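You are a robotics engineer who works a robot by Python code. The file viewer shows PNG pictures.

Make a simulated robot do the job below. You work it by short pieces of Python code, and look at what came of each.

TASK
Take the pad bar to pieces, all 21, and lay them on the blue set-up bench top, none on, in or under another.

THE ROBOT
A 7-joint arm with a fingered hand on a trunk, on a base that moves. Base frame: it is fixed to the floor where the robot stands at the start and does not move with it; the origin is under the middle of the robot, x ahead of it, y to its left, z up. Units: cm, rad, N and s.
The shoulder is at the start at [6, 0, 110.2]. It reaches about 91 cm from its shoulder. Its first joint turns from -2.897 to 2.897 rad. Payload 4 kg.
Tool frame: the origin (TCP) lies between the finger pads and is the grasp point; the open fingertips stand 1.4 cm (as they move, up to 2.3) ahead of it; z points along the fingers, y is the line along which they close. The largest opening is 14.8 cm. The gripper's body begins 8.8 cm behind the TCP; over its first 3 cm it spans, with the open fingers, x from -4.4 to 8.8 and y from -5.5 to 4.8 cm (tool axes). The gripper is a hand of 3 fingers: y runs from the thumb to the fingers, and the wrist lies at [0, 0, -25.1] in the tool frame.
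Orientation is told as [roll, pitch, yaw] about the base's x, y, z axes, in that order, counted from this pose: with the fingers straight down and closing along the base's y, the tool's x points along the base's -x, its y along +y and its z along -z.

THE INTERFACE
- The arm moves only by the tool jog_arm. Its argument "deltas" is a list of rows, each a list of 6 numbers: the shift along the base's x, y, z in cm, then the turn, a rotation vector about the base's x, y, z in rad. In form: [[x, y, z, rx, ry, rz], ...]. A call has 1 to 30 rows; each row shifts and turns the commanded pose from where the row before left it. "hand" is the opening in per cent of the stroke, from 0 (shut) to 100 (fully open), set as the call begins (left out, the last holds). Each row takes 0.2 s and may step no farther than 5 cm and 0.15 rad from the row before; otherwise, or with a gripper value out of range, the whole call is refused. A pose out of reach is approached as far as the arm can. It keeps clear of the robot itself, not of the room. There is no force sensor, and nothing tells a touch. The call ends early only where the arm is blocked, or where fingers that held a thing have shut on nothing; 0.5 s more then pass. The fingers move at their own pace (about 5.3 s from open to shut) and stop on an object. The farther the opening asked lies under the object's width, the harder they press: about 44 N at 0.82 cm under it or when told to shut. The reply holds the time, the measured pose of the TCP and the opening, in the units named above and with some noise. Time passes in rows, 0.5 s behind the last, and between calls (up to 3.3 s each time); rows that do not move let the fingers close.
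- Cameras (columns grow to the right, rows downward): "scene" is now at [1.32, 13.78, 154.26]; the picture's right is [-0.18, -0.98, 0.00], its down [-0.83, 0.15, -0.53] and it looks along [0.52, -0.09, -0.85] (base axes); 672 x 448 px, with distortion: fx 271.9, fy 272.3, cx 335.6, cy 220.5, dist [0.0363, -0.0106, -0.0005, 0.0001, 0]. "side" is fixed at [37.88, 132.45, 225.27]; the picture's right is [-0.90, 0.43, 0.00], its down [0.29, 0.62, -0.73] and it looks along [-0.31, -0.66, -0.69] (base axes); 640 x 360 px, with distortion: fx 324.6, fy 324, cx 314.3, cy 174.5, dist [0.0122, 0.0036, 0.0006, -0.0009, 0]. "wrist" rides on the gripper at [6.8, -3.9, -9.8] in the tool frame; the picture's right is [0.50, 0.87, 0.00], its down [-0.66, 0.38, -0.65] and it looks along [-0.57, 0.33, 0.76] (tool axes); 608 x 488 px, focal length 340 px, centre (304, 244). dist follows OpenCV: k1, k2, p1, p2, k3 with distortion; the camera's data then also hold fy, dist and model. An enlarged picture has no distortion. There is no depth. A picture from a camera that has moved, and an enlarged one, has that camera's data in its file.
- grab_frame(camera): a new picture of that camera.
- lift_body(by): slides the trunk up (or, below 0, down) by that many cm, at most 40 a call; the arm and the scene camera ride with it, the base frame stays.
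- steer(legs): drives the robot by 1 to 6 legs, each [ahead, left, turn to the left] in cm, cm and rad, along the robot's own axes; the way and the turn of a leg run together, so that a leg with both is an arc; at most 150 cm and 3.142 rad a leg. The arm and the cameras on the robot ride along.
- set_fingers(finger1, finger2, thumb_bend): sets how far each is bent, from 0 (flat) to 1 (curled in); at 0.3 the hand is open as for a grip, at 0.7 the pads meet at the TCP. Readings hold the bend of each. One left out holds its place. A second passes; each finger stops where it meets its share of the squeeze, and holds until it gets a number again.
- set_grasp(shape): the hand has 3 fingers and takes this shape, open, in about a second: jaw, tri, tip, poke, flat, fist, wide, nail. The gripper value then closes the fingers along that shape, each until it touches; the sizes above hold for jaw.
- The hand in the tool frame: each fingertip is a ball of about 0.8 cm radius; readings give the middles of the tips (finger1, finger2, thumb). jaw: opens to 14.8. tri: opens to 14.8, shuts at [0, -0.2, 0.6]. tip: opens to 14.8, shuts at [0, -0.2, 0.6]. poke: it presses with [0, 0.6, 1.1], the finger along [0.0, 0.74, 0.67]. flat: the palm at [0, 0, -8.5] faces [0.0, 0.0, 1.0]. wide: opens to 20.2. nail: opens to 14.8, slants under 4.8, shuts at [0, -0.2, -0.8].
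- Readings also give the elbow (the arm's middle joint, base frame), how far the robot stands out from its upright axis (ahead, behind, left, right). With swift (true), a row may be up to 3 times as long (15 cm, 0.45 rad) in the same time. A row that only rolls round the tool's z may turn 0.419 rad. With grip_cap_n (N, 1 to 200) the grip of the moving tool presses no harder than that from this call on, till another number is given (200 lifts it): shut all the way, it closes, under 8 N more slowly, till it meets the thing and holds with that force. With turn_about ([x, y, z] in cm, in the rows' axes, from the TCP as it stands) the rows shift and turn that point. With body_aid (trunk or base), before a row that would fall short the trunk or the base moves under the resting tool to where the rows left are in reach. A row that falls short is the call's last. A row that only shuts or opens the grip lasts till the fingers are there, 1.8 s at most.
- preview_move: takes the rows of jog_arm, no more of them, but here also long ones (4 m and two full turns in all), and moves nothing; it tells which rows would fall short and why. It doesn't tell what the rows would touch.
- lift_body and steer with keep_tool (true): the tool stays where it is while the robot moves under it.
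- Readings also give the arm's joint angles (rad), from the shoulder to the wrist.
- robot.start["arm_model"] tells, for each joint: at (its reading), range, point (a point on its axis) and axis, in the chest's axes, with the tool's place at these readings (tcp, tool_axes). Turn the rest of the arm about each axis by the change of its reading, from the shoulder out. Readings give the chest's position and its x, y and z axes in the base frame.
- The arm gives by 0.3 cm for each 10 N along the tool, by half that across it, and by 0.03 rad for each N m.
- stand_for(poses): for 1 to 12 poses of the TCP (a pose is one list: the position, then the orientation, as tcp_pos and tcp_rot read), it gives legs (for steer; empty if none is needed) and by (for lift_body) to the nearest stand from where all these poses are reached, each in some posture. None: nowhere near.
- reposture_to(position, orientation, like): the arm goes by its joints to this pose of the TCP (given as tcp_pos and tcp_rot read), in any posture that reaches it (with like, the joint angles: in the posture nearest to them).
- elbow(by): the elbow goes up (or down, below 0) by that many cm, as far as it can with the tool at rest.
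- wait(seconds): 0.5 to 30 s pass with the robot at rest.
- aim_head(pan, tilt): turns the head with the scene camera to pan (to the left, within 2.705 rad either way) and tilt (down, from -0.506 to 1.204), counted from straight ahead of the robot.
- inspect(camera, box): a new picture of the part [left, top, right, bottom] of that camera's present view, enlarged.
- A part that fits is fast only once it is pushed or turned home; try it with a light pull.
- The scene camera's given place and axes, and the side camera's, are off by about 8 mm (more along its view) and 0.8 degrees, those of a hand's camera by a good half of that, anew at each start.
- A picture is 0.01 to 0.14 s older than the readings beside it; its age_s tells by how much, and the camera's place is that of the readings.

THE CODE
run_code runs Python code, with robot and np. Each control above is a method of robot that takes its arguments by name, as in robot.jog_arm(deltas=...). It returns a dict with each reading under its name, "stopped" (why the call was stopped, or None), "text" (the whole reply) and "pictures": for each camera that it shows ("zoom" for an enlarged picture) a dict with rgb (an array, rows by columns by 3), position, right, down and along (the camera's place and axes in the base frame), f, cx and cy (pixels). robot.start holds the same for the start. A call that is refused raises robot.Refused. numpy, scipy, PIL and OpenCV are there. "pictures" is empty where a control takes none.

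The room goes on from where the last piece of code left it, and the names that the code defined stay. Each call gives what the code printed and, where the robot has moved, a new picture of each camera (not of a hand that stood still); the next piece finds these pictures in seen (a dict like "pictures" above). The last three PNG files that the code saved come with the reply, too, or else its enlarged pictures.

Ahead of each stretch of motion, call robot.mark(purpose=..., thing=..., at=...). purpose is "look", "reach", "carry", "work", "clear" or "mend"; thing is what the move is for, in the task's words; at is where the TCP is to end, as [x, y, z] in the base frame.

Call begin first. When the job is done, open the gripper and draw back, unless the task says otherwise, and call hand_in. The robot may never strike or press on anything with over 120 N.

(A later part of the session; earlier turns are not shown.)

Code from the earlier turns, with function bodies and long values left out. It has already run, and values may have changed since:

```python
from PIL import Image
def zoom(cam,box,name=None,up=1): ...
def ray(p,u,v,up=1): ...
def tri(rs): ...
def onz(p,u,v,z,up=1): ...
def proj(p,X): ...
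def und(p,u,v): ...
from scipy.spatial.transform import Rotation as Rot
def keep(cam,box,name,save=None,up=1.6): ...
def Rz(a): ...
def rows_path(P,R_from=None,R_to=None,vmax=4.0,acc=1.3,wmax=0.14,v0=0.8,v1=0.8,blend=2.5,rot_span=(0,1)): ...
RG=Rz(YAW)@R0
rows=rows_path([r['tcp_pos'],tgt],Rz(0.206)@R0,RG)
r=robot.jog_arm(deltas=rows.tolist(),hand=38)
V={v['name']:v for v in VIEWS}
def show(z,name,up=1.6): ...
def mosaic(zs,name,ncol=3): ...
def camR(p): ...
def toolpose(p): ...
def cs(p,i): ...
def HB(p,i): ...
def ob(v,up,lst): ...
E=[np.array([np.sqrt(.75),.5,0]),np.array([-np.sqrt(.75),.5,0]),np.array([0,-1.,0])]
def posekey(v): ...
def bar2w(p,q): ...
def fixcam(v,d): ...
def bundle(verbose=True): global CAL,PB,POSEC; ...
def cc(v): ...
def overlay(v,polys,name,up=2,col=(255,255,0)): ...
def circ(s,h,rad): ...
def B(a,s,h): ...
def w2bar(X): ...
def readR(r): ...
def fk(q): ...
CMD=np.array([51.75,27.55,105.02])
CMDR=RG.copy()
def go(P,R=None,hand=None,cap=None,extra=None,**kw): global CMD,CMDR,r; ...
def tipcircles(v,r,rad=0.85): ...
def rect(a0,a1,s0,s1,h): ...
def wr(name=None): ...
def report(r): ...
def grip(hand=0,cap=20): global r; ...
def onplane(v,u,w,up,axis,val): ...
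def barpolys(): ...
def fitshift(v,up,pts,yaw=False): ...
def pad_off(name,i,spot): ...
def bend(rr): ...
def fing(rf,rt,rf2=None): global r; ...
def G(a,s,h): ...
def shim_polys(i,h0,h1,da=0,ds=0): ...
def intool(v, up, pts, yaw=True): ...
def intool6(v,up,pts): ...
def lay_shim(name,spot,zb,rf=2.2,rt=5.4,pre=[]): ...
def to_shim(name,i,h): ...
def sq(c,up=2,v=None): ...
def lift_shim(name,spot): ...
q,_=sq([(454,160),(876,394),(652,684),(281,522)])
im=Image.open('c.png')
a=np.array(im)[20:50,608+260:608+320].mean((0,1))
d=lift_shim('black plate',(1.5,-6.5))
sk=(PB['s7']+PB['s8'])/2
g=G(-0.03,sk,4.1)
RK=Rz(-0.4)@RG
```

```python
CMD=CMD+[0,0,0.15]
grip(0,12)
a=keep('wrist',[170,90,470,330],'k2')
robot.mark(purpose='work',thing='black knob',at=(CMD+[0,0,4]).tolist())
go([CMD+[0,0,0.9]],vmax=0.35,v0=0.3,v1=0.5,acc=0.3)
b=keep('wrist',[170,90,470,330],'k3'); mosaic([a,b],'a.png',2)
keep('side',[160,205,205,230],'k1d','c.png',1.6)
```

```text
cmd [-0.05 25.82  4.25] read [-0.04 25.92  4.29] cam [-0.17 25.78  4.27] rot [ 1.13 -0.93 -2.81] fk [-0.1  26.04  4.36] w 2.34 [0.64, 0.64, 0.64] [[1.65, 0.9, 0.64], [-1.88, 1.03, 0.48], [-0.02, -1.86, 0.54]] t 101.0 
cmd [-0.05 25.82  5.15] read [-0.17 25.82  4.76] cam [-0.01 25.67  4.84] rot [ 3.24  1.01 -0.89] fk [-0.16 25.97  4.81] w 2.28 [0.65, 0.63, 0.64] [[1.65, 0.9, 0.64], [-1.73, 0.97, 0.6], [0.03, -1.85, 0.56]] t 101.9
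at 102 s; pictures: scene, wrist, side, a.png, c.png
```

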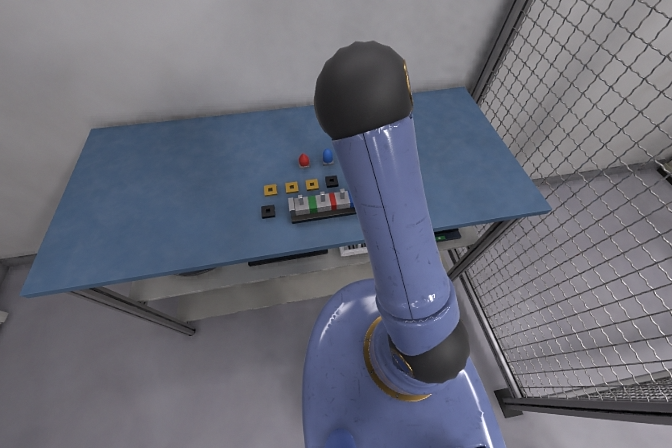

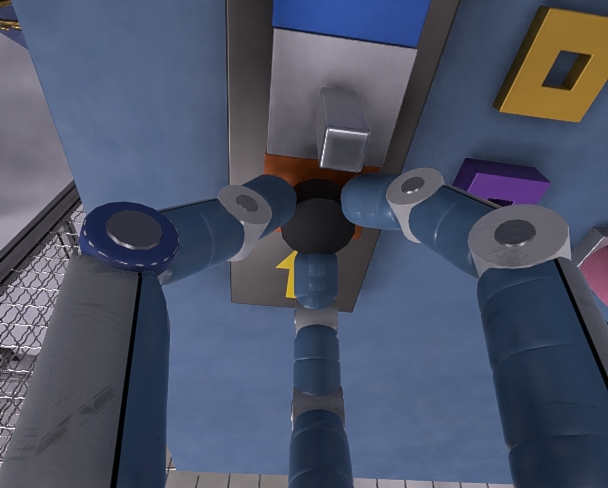

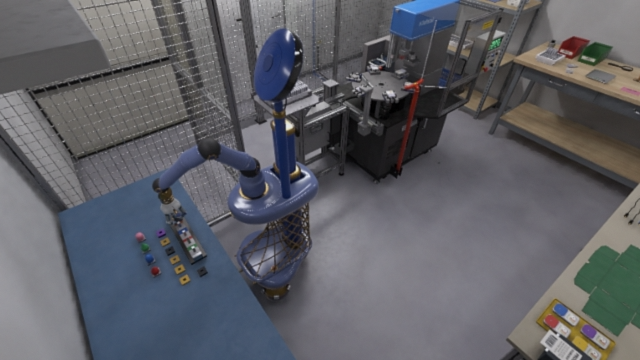

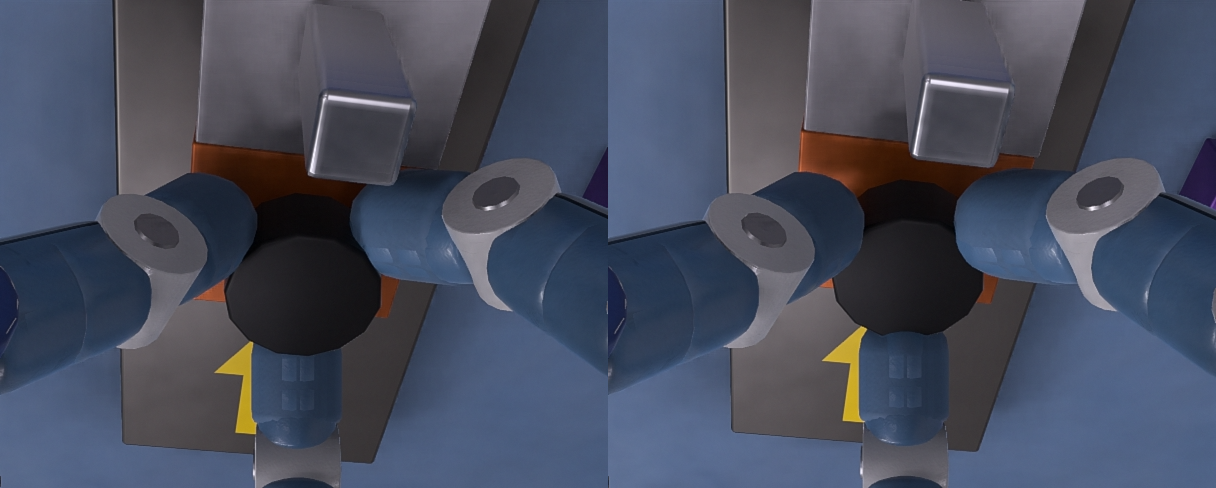

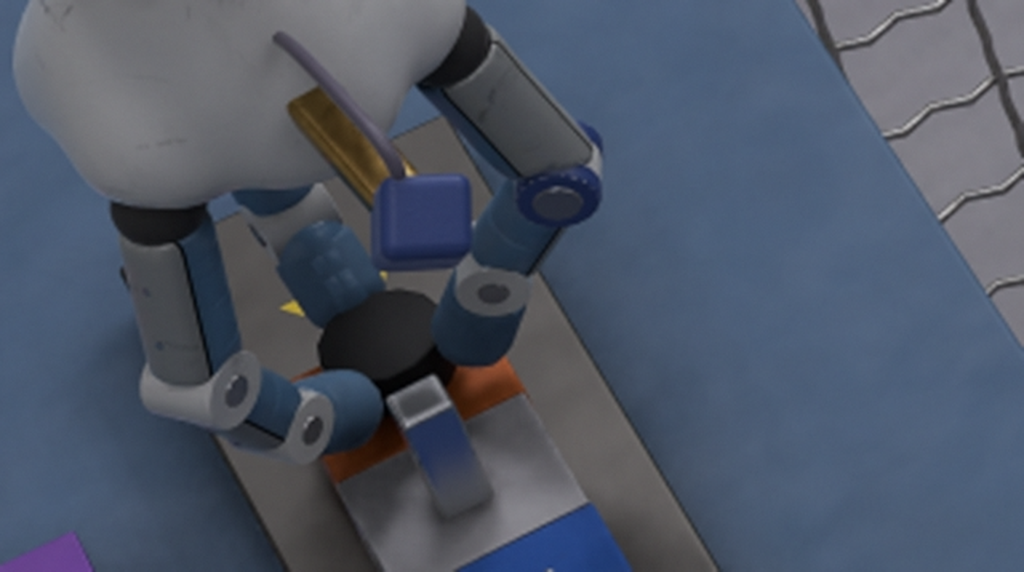

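```python
robot.mark(purpose='reach',thing='black knob',at=G(-0.05,sk,4.2).tolist())
go([CMD+[0,0,-0.45]],hand=26,vmax=0.2,v0=0.4,v1=0.4)
go([G(-0.05,sk,4.2)],R=Rz(-0.98)@RG)
grip(0,12)
a=keep('wrist',[240,140,400,280],'k4')
keep('side',[160,205,205,230],'k1d','b.png',1.6)
robot.mark(purpose='work',thing='black knob',at=CMD.tolist())
def turn(ang,dz=0,step=0.1,hand=None):
    global CMD,CMDR,r
    n=int(np.ceil(abs(ang)/step)); kw={} if hand is None else {'hand':hand}
    r=robot.jog_arm(deltas=[[0,0,dz/n,0,0,ang/n]]*n,**kw); CMD=CMD+[0,0,dz]; CMDR=Rz(ang)@CMDR; report(r)
    if r['stopped']: print(r['text']); raise RuntimeError('stopped')
turn(0.26,step=0.07)
b=keep('wrist',[240,140,400,280],'k5'); mosaic([a,b],'a.png',2)
keep('side',[160,205,205,230],'k1d','c.png',1.6)
```

```text
cmd [-0.05 25.82  4.7 ] read [ 0.07 25.86  4.76] cam [-0.07 25.82  4.81] rot [ 2.16 -2.35 -3.27] fk [ 0.01 25.99  4.8 ] w 3.58 [0.61, 0.6, 0.6] [[2.17, 1.21, 0.61], [-2.33, 1.26, 0.58], [0.03, -2.6, 0.67]] t 102.9 
cmd [-0.07 25.82  4.2 ] read [-0.03 25.88  4.27] cam [-0.09 25.72  4.26] rot [ 2.47 -2.7  -2.19] fk [-0.01 25.93  4.31] w 3.78 [0.6, 0.6, 0.6] [[2.27, 1.31, 0.69], [-2.33, 1.43, 0.55], [-0.03, -2.72, 0.61]] t 104.3 
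cmd [-0.07 25.82  4.2 ] read [-0.05 25.89  4.23] cam [-0.1  25.74  4.22] rot [ 2.22 -2.23  0.27] fk [ 0.01 26.04  4.31] w 2.35 [0.64, 0.64, 0.64] [[1.66, 0.9, 0.53], [-1.76, 1.04, 0.56], [0.03, -1.8, 0.6]] t 105.6 
cmd [-0.07 25.82  4.2 ] read [-0.05 25.9   4.23] cam [-0.12 25.97  4.19] rot [-0.64  1.02 -0.39] fk [-0.05 25.99  4.3 ] w 2.36 [0.64, 0.64, 0.64] [[1.66, 0.9, 0.53], [-1.76, 1.04, 0.56], [-0.06, -1.94, 0.43]] t 106.9
at 107 s; pictures: scene, wrist, side, b.png, a.png, c.png
```

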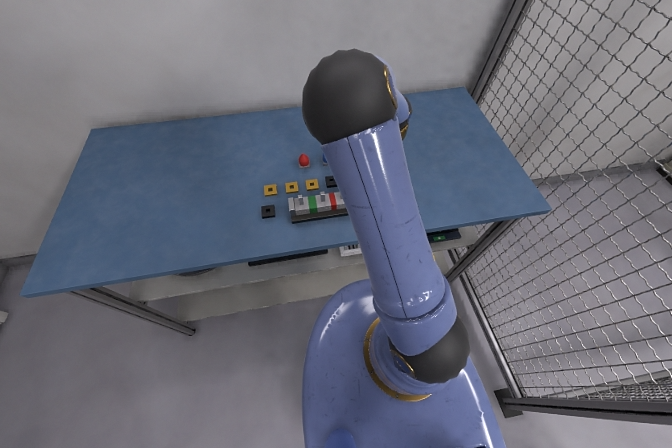

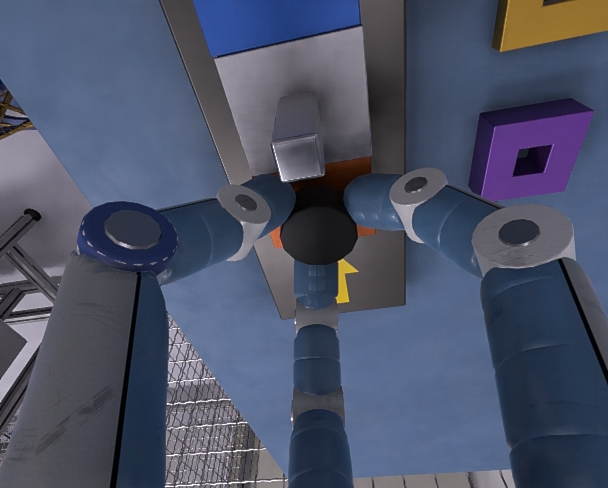

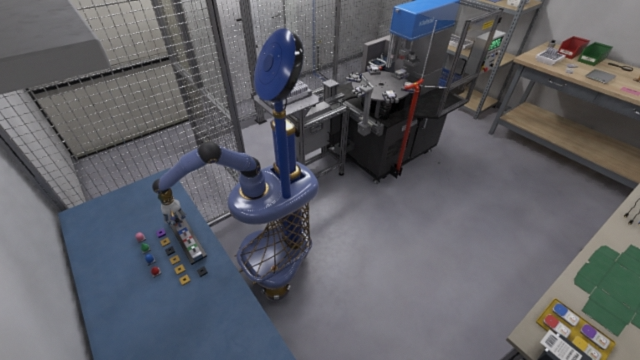

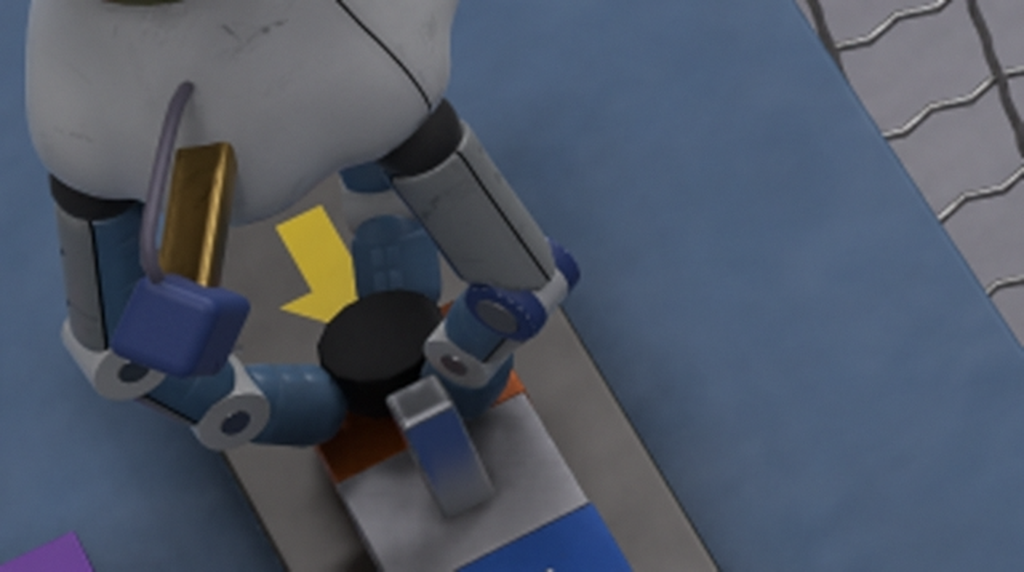

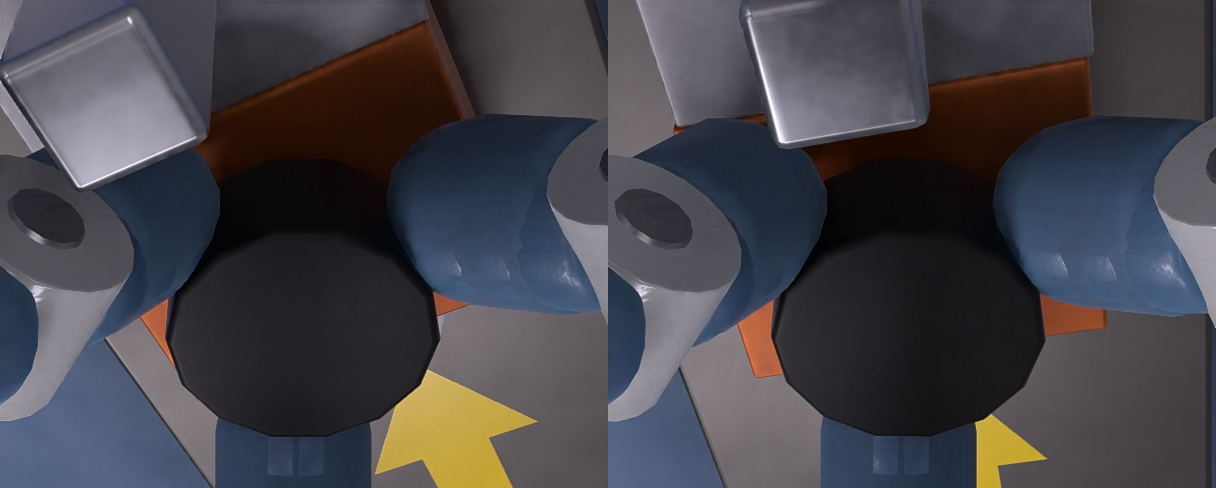

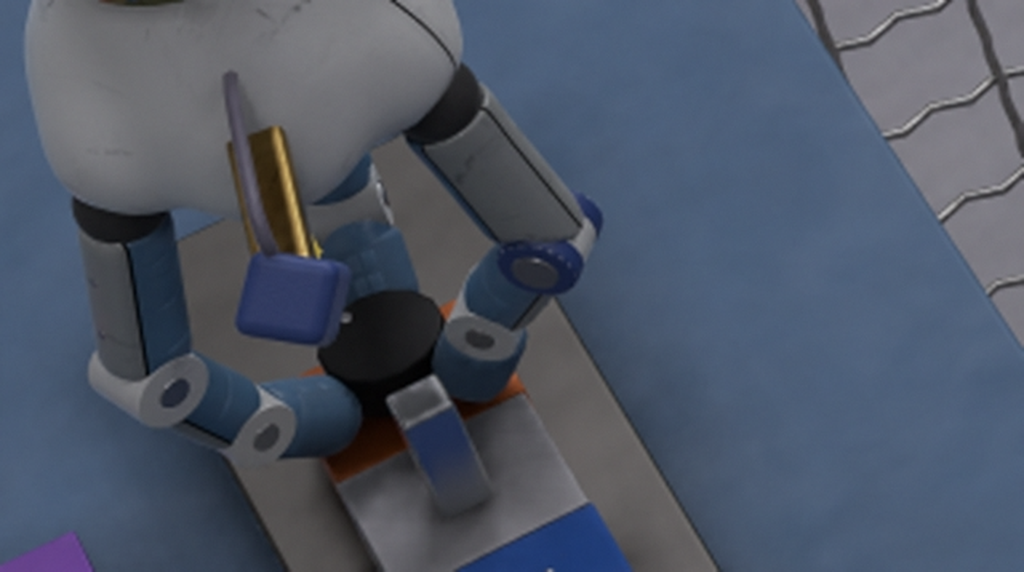

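```python
d0=keep('side',[168,212,186,228],'kd0')
turn(0.68,dz=0.12,step=0.14)
b=keep('wrist',[240,140,400,280],'k6'); mosaic([a,b],'a.png',2)
d1=keep('side',[168,212,186,228],'kd1'); mosaic([d0,d1],'c.png',2)
V['k6w']=keep('wrist',[170,90,470,330],'k6w','b.png',2)
```

```text
cmd [-0.07 25.82  4.32] read [-0.08 25.86  4.31] cam [-0.08 25.82  4.24] rot [ 2.39 -0.36 -1.97] fk [ 0.03 26.05  4.31] w 2.35 [0.65, 0.64, 0.64] [[1.66, 0.9, 0.53], [-1.73, 0.94, 0.61], [0.02, -1.85, 0.52]] t 108.4
at 108 s; pictures: scene, wrist, side, a.png, c.png, b.png
```

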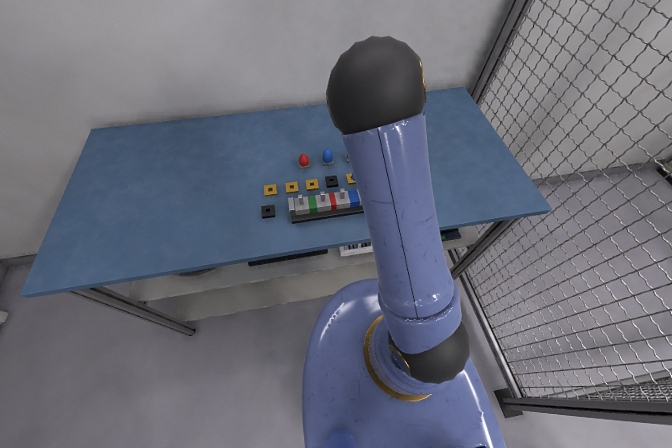

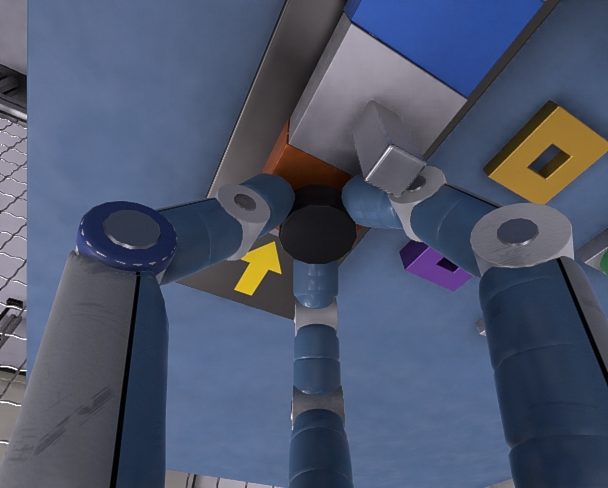

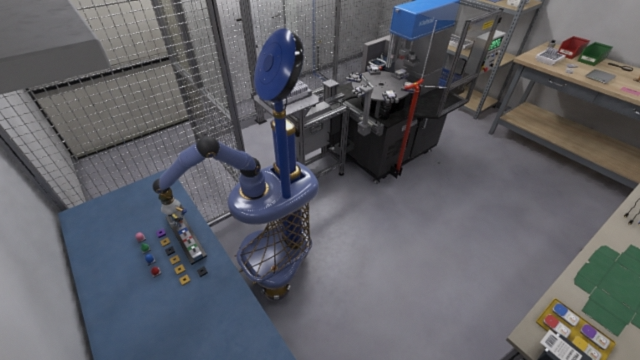

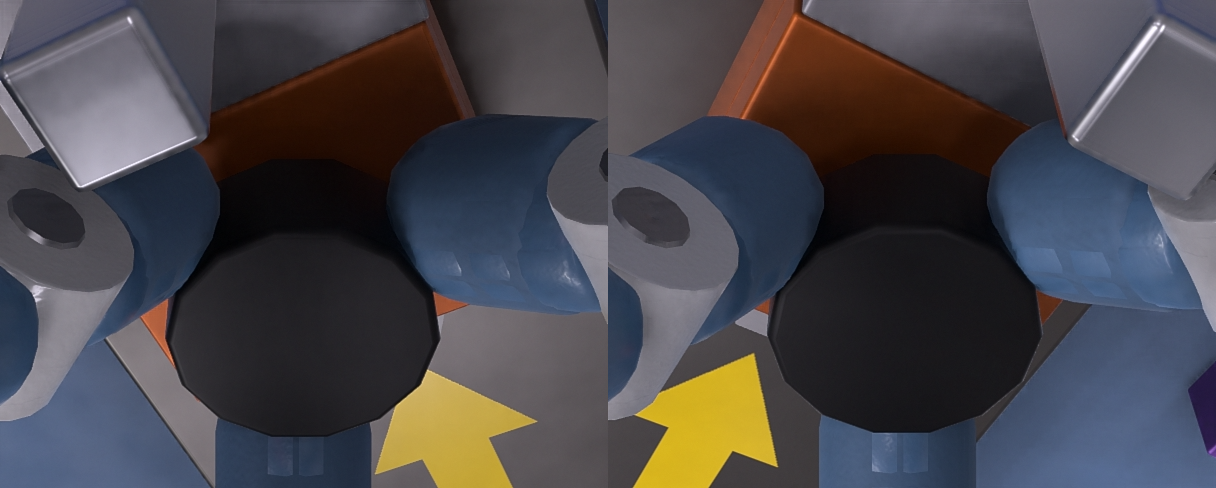

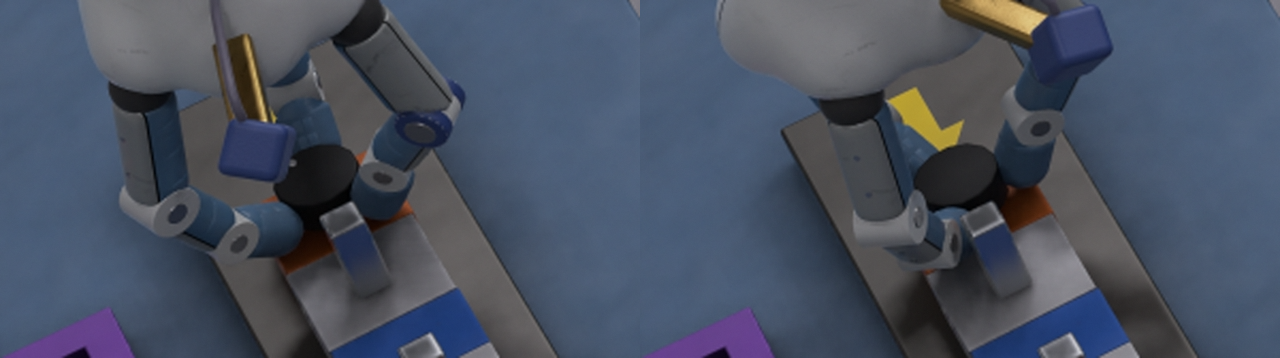

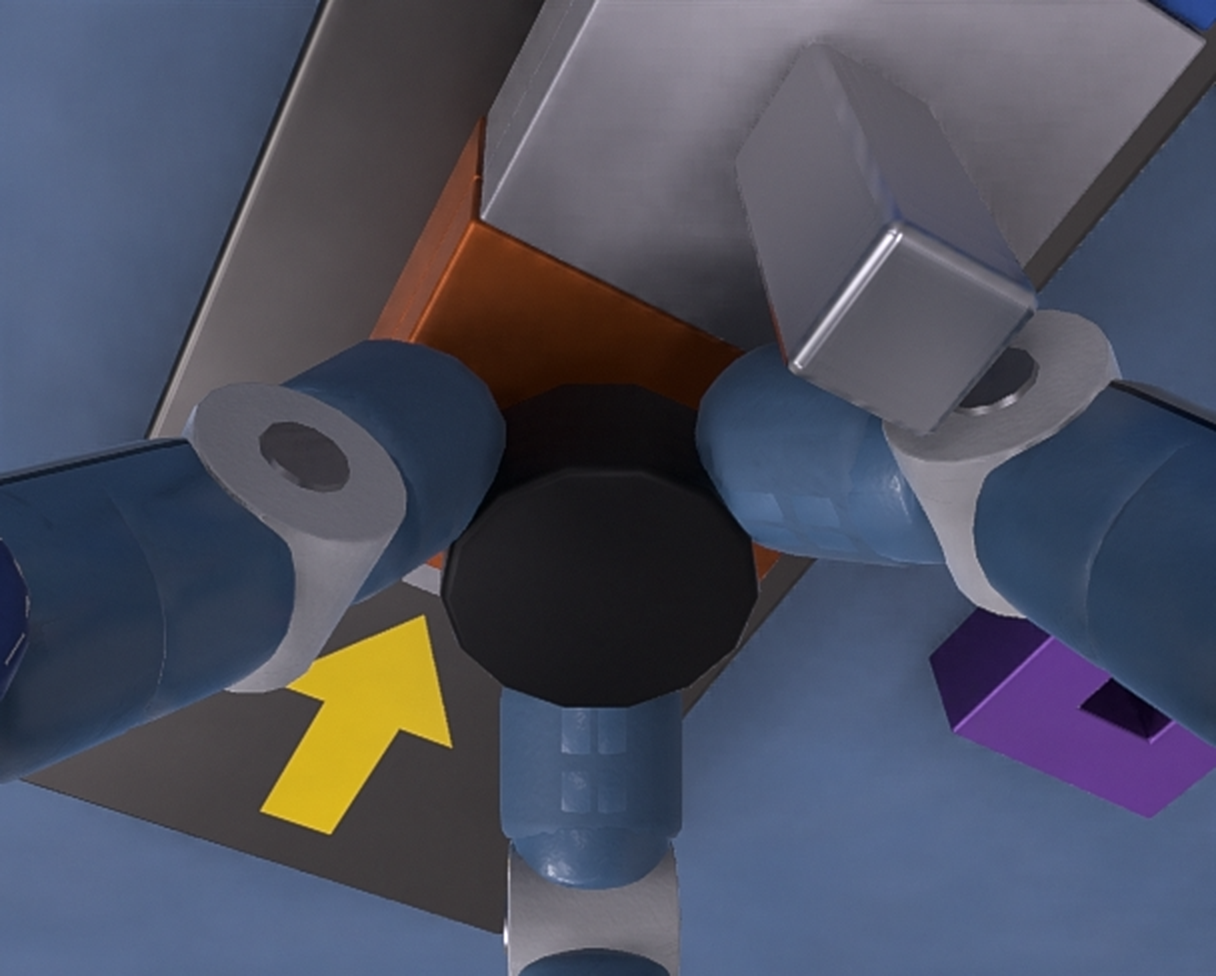

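```python
def fingerplane(v,u,w,up,i,off):
    c=fixcam(v,CAL['wrist']); t,R=toolpose(v); o,d=ray(c,u,w,up); o=R.T@(o-t); d=R.T@d
    n=np.cross(E[i],[0,0,1.]); n*=np.sign(n@o); X=o+d*(off-o@n)/(d@n); return np.array([X@E[i],X[2]])
v=V['k6w']
print('f1 hub',fingerplane(v,995,380,2,0,.9),'rim',[fingerplane(v,*q,2,0,.85) for q in [(1060,311),(1115,360),(886,425),(940,459)]])
print('th hub',fingerplane(v,304,456,2,2,.9),'rim',[fingerplane(v,*q,2,2,.85) for q in [(235,383),(188,425),(405,490)]])
w=wr()
print('f1 mid',fingerplane(w,516,232,1,0,1.0),fingerplane(w,570,228,1,0,.95),'th mid',fingerplane(w,131,228,1,2,1.0),fingerplane(w,78,228,1,2,.95))
v=V['k1']; print('open 2.95: f1 hub',fingerplane(v,1131,333,2,0,.9),'th hub',fingerplane(v,180,400,2,2,.9))
v=V['s20']; print('rail tip',[onplane(v,*q,2,2,1.5) for q in [(687,448),(739,465),(763,540),(725,562)]])
v=V['zc']; print('rail tip',[onplane(v,*q,1.6,2,1.5) for q in [(67,262),(97,195),(152,194),(104,294),(168,197)]])
print(r['text'])
```

```text
f1 hub [ 3.5  -0.85] rim [array([ 4.09, -0.32]), array([ 4.22, -1.13]), array([ 2.71, -0.74]), array([ 2.97, -1.37])]
th hub [ 3.   -1.46] rim [array([ 3.57, -0.93]), array([ 3.76, -1.62]), array([ 2.24, -1.24])]
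f1 mid [ 4.78 -3.94] [ 5.57 -4.25] th mid [ 5.04 -4.04] [ 5.78 -4.46]
open 2.95: f1 hub [ 4.38 -0.99] th hub [ 3.87 -1.47]
Traceback (most recent call last):
  File "code43", line 10, in <module>
    v=V['s20']; print('rail tip',[onplane(v,*q,2,2,1.5) for q in [(687,448),(739,465),(763,540),(725,562)]])
      ~^^^^^^^
KeyError: 's20'
at 108 s; pictures: none, as the robot has not moved
```

```python
v=V['zc']; print('rail tip',[onplane(v,*q,1.6,2,1.5) for q in [(67,262),(97,195),(152,194),(104,294),(168,197)]])
DS=B(0,1,0)-B(0,0,0); DA=B(1,0,0)-B(0,0,0)
robot.mark(purpose='work',thing='orange end block',at=(CMD+2.3*DS).tolist())
go([CMD+0.4*DS+[0,0,-0.08]],vmax=0.2,v0=0.4,v1=0.4)
b=keep('wrist',[170,90,470,330],'k7w'); mosaic([V['k6w'],b],'a.png',2)
d2=keep('side',[168,212,186,228],'kd2'); mosaic([d1,d2],'c.png',2)
```

```text
rail tip [array([ 0.68, 28.9 ,  1.5 ]), array([-0.92, 28.93,  1.5 ]), array([-1.24, 28.04,  1.5 ]), array([ 1.18, 28.03,  1.5 ]), array([-1.27, 27.76,  1.5 ])]
cmd [-0.07 26.22  4.24] read [-0.03 26.    4.15] cam [-0.07 25.91  4.18] rot [ 3.19  0.2  -2.71] fk [-0.06 26.22  4.25] w 2.41 [0.64, 0.64, 0.63] [[1.75, 0.9, 0.43], [-1.61, 0.99, 0.57], [0.04, -1.82, 0.52]] t 109.3
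at 109 s; pictures: scene, wrist, side, a.png, c.png
```

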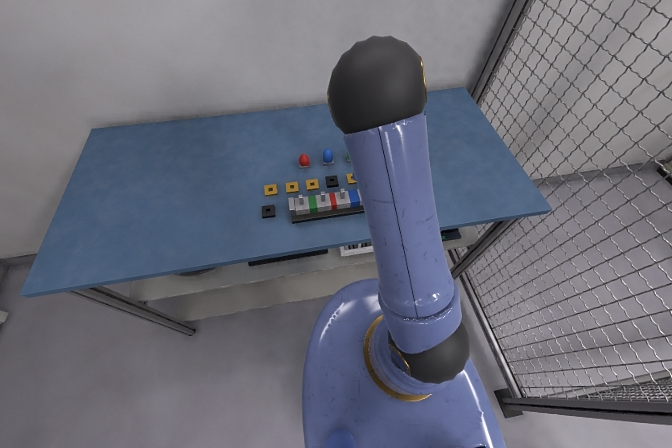

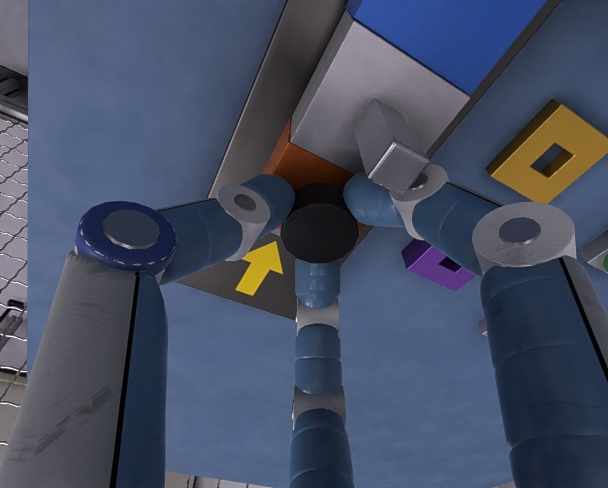

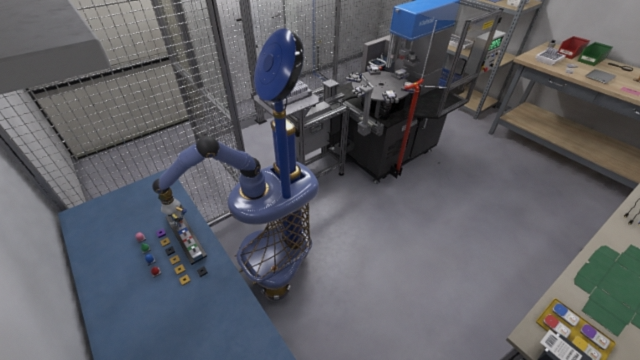

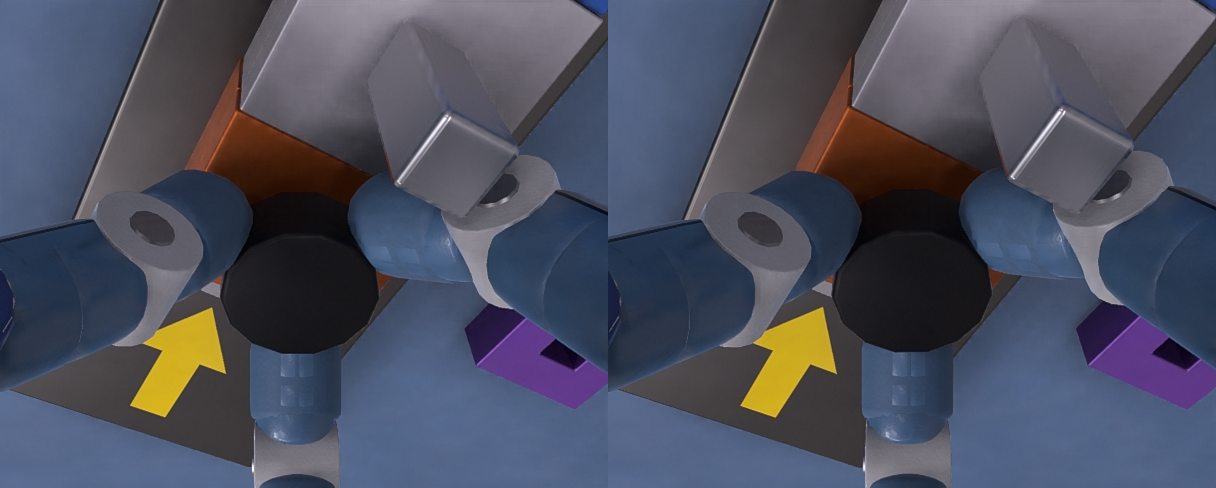

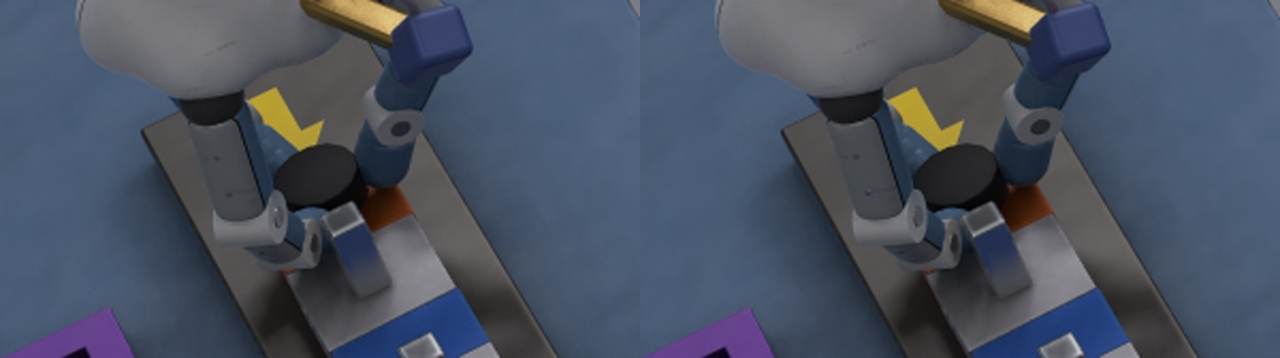

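```python
robot.mark(purpose='work',thing='black knob screw',at=G(-0.05,sk,4.25).tolist())
fing(2.65,6.0)
assert -r['fingertips'][2][1]>5.7
def dyaw(): return Rot.from_matrix(CMDR@RG.T).as_rotvec()[2]
def roll(ang,shift=np.zeros(3),step=0.35):
    global CMD,CMDR,r
    n=int(np.ceil(abs(ang)/step))+1; wgt=np.ones(n); wgt[0]=wgt[-1]=0.5; wgt/=wgt.sum()
    r=robot.jog_arm(deltas=[list(np.array(shift)*k)+[0,0,ang*k] for k in wgt]); CMD=CMD+shift; CMDR=Rz(ang)@CMDR; report(r)
    if r['stopped']: print(r['text']); raise RuntimeError('stopped')
print(dyaw())
rows=[list(-0.2*DS)+[0,0,-0.14]]*2+[[0,0,0,0,0,-0.32]]*8+[[0,0,0,0,0,-0.16]]
print(robot.preview_move(deltas=rows)['text'])
show(wr(),'a.png',1.5)
```

```text
cmd [-0.07 26.22  4.24] read [ 0.01 26.41  4.17] cam [-0.14 26.29  4.21] rot [ 2.19 -0.03 -3.55] fk [-0.02 26.39  4.29] w 5.58 [0.6, 0.6, 0.49] [[2.43, 1.39, 0.52], [-2.31, 1.43, 0.62], [0.04, -5.32, 0.75]] t 110.5 
Traceback (most recent call last):
  File "code45", line 3, in <module>
    assert -r['fingertips'][2][1]>5.7
           ^^^^^^^^^^^^^^^^^^^^^^^^^^
AssertionError
at 110 s; pictures: scene, wrist, side
```

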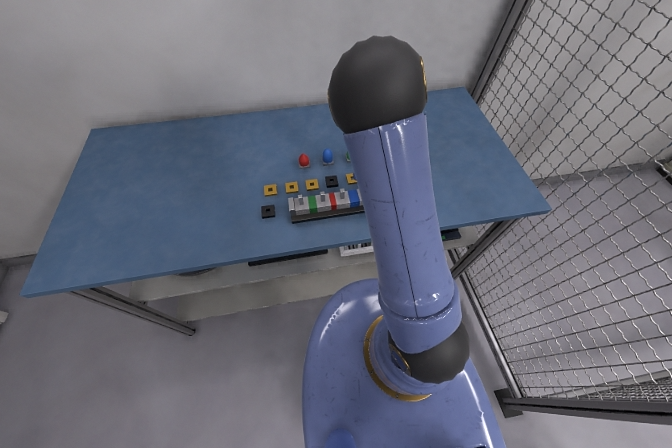

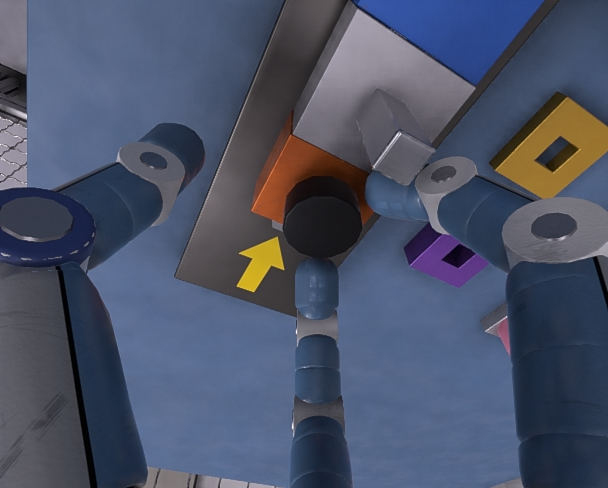

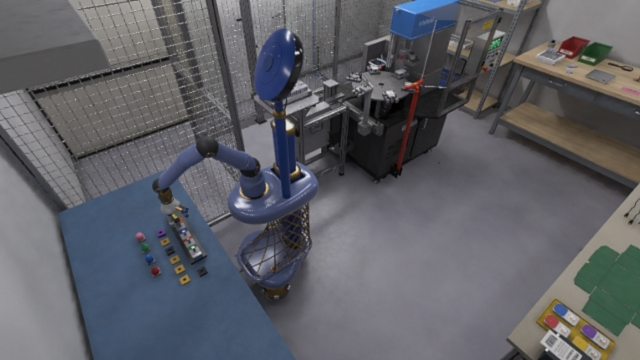

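```python
def dyaw(): return Rot.from_matrix(CMDR@RG.T).as_rotvec()[2]
def dorows(rows,**kw):
    global CMD,CMDR,r
    r=robot.jog_arm(deltas=[list(map(float,x)) for x in rows],**kw)
    for x in rows: CMD=CMD+np.array(x[:3]); CMDR=Rot.from_rotvec(x[3:]).as_matrix()@CMDR
    report(r)
    if r['stopped']: print(r['text']); raise RuntimeError('stopped')
def roll(ang,shift=np.zeros(3),step=0.35):
    n=int(np.ceil(abs(ang)/step))+1; wgt=np.ones(n); wgt[0]=wgt[-1]=0.5; wgt/=wgt.sum()
    dorows([list(np.array(shift)*k)+[0,0,ang*k] for k in wgt])
print(dyaw())
V['k8']=keep('wrist',[170,90,470,330],'k8')
rows=[list(-0.2*DS)+[0,0,-0.14]]*2+[[0,0,0,0,0,-0.32]]*8+[[0,0,0,0,0,-0.14]]
pv=robot.preview_move(deltas=rows)['text']; print(pv)
assert pv.startswith('every row')
dorows(rows); print(dyaw(),r['joint angles'],r['elbow'])
V['k9']=keep('wrist',[170,90,470,330],'k9','a.png',2)
d3=keep('side',[164,210,192,232],'kd3','c.png',1.6)
```

```text
-0.03999999999999991
every row is in reach
fingertips at the last pose, as now bent (base frame): [[56.0, 2.7, 91.3], [54.4, 7.1, 91.2], [61.5, 7.1, 91.0]]
cmd [-0.07 25.82  4.24] read [ 0.1  25.86  4.23] cam [ 0.01 25.84  4.12] rot [-1.69  0.44 -5.73] fk [ 0.03 26.05  4.29] w 6.45 [0.6, 0.6, 0.43] [[2.32, 1.34, 0.58], [-2.31, 1.43, 0.62], [-0.03, -6.23, 0.65]] t 113.1 
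-3.02 [-0.759, 0.942, -1.281, 1.943, 1.031, 1.127, 2.061] [32.62, 23.67, 128.96]
at 113 s; pictures: scene, wrist, side, a.png, c.png
```

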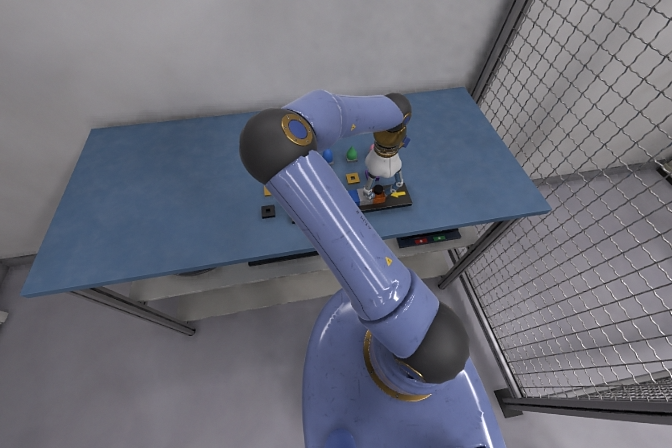

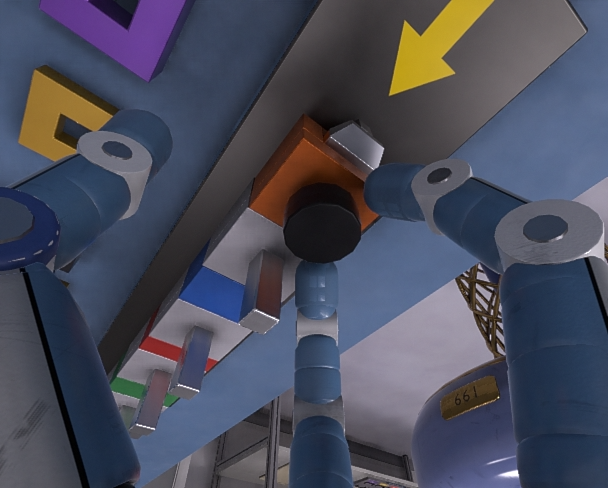

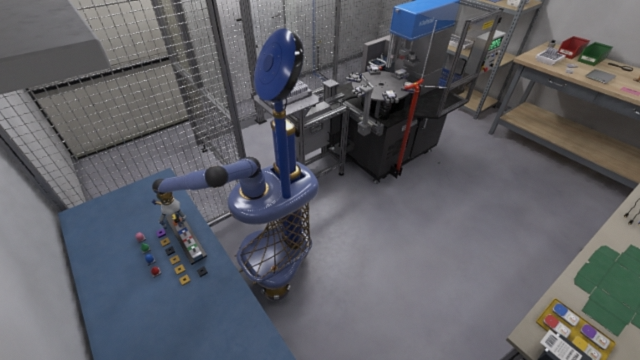

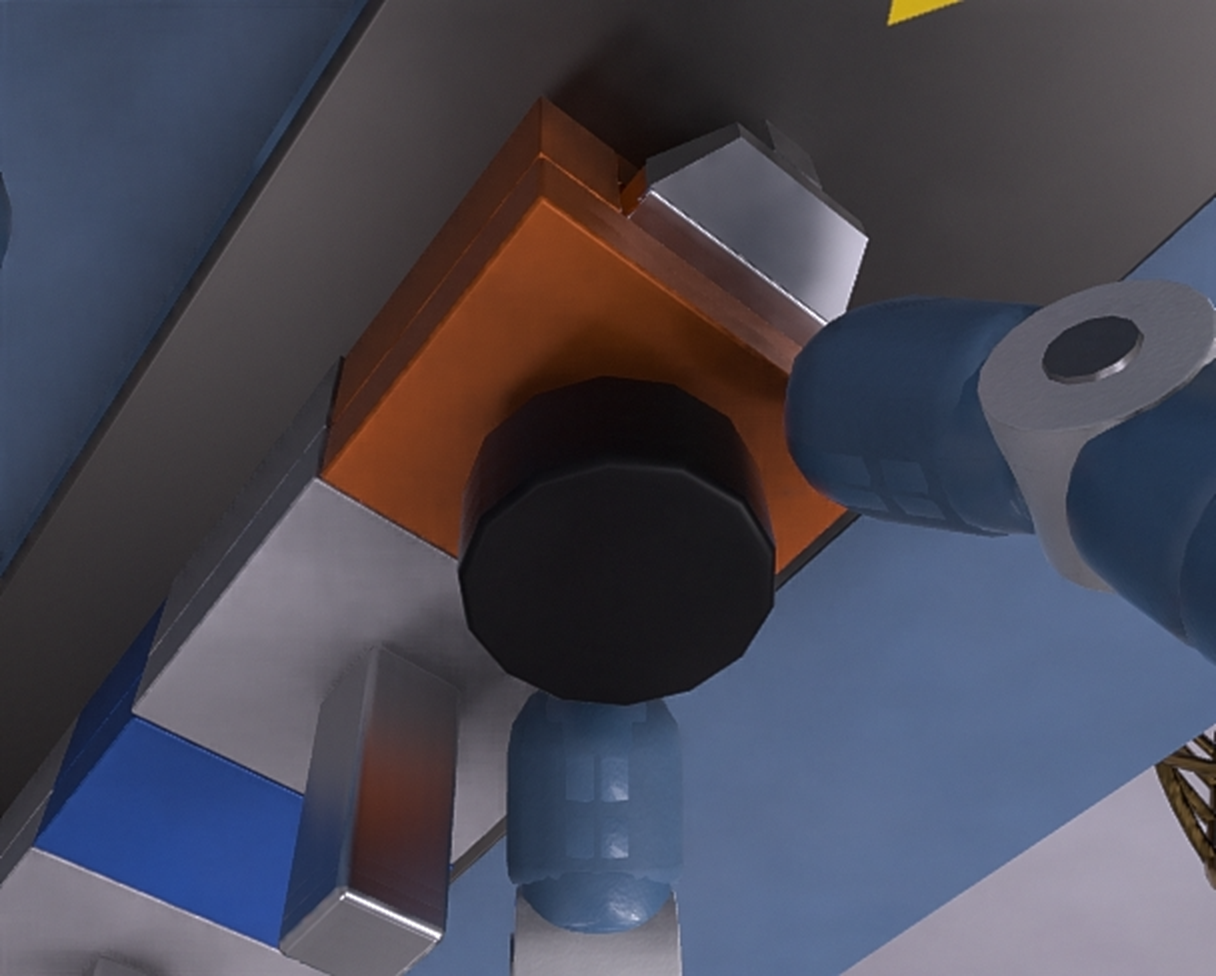

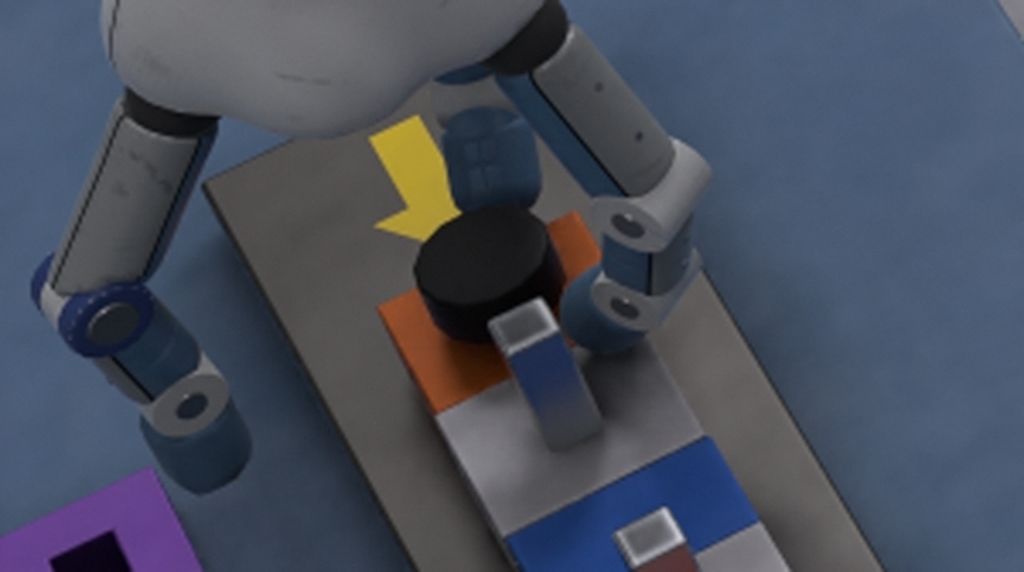

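```python
sc0=keep('scene',[350,165,416,209],'ks0','c.png',1.6)
def f12(rr):
    global r
    r=robot.set_fingers(finger1=bend(rr),finger2=bend(rr)); report(r)
f12(1.65)
a=keep('wrist',[240,140,400,280],'k10')
roll(2.9,np.array([0,0,0.2]),step=0.3)
b=keep('wrist',[240,140,400,280],'k11'); mosaic([a,b],'a.png',2)
d4=keep('side',[164,210,192,232],'kd4'); mosaic([d3,d4],'b.png',2)
```

```text
cmd [-0.07 25.82  4.24] read [ 0.06 25.97  4.25] cam [-0.01 25.84  4.23] rot [-1.29  1.34 -1.68] fk [ 0.01 26.07  4.29] w 5.89 [0.63, 0.64, 0.43] [[1.65, 1.01, 0.68], [-1.75, 0.92, 0.64], [-0.03, -6.23, 0.65]] t 114.3 
cmd [-0.07 25.82  4.44] read [ 0.07 25.97  4.43] cam [-0.01 26.    4.43] rot [1.86 2.23 3.86] fk [ 0.06 26.08  4.53] w 6.03 [0.64, 0.64, 0.43] [[1.55, 1.08, 0.63], [-1.75, 0.92, 0.64], [-0.03, -6.23, 0.65]] t 117.0
at 117 s; pictures: scene, wrist, side, c.png, a.png, b.png
```

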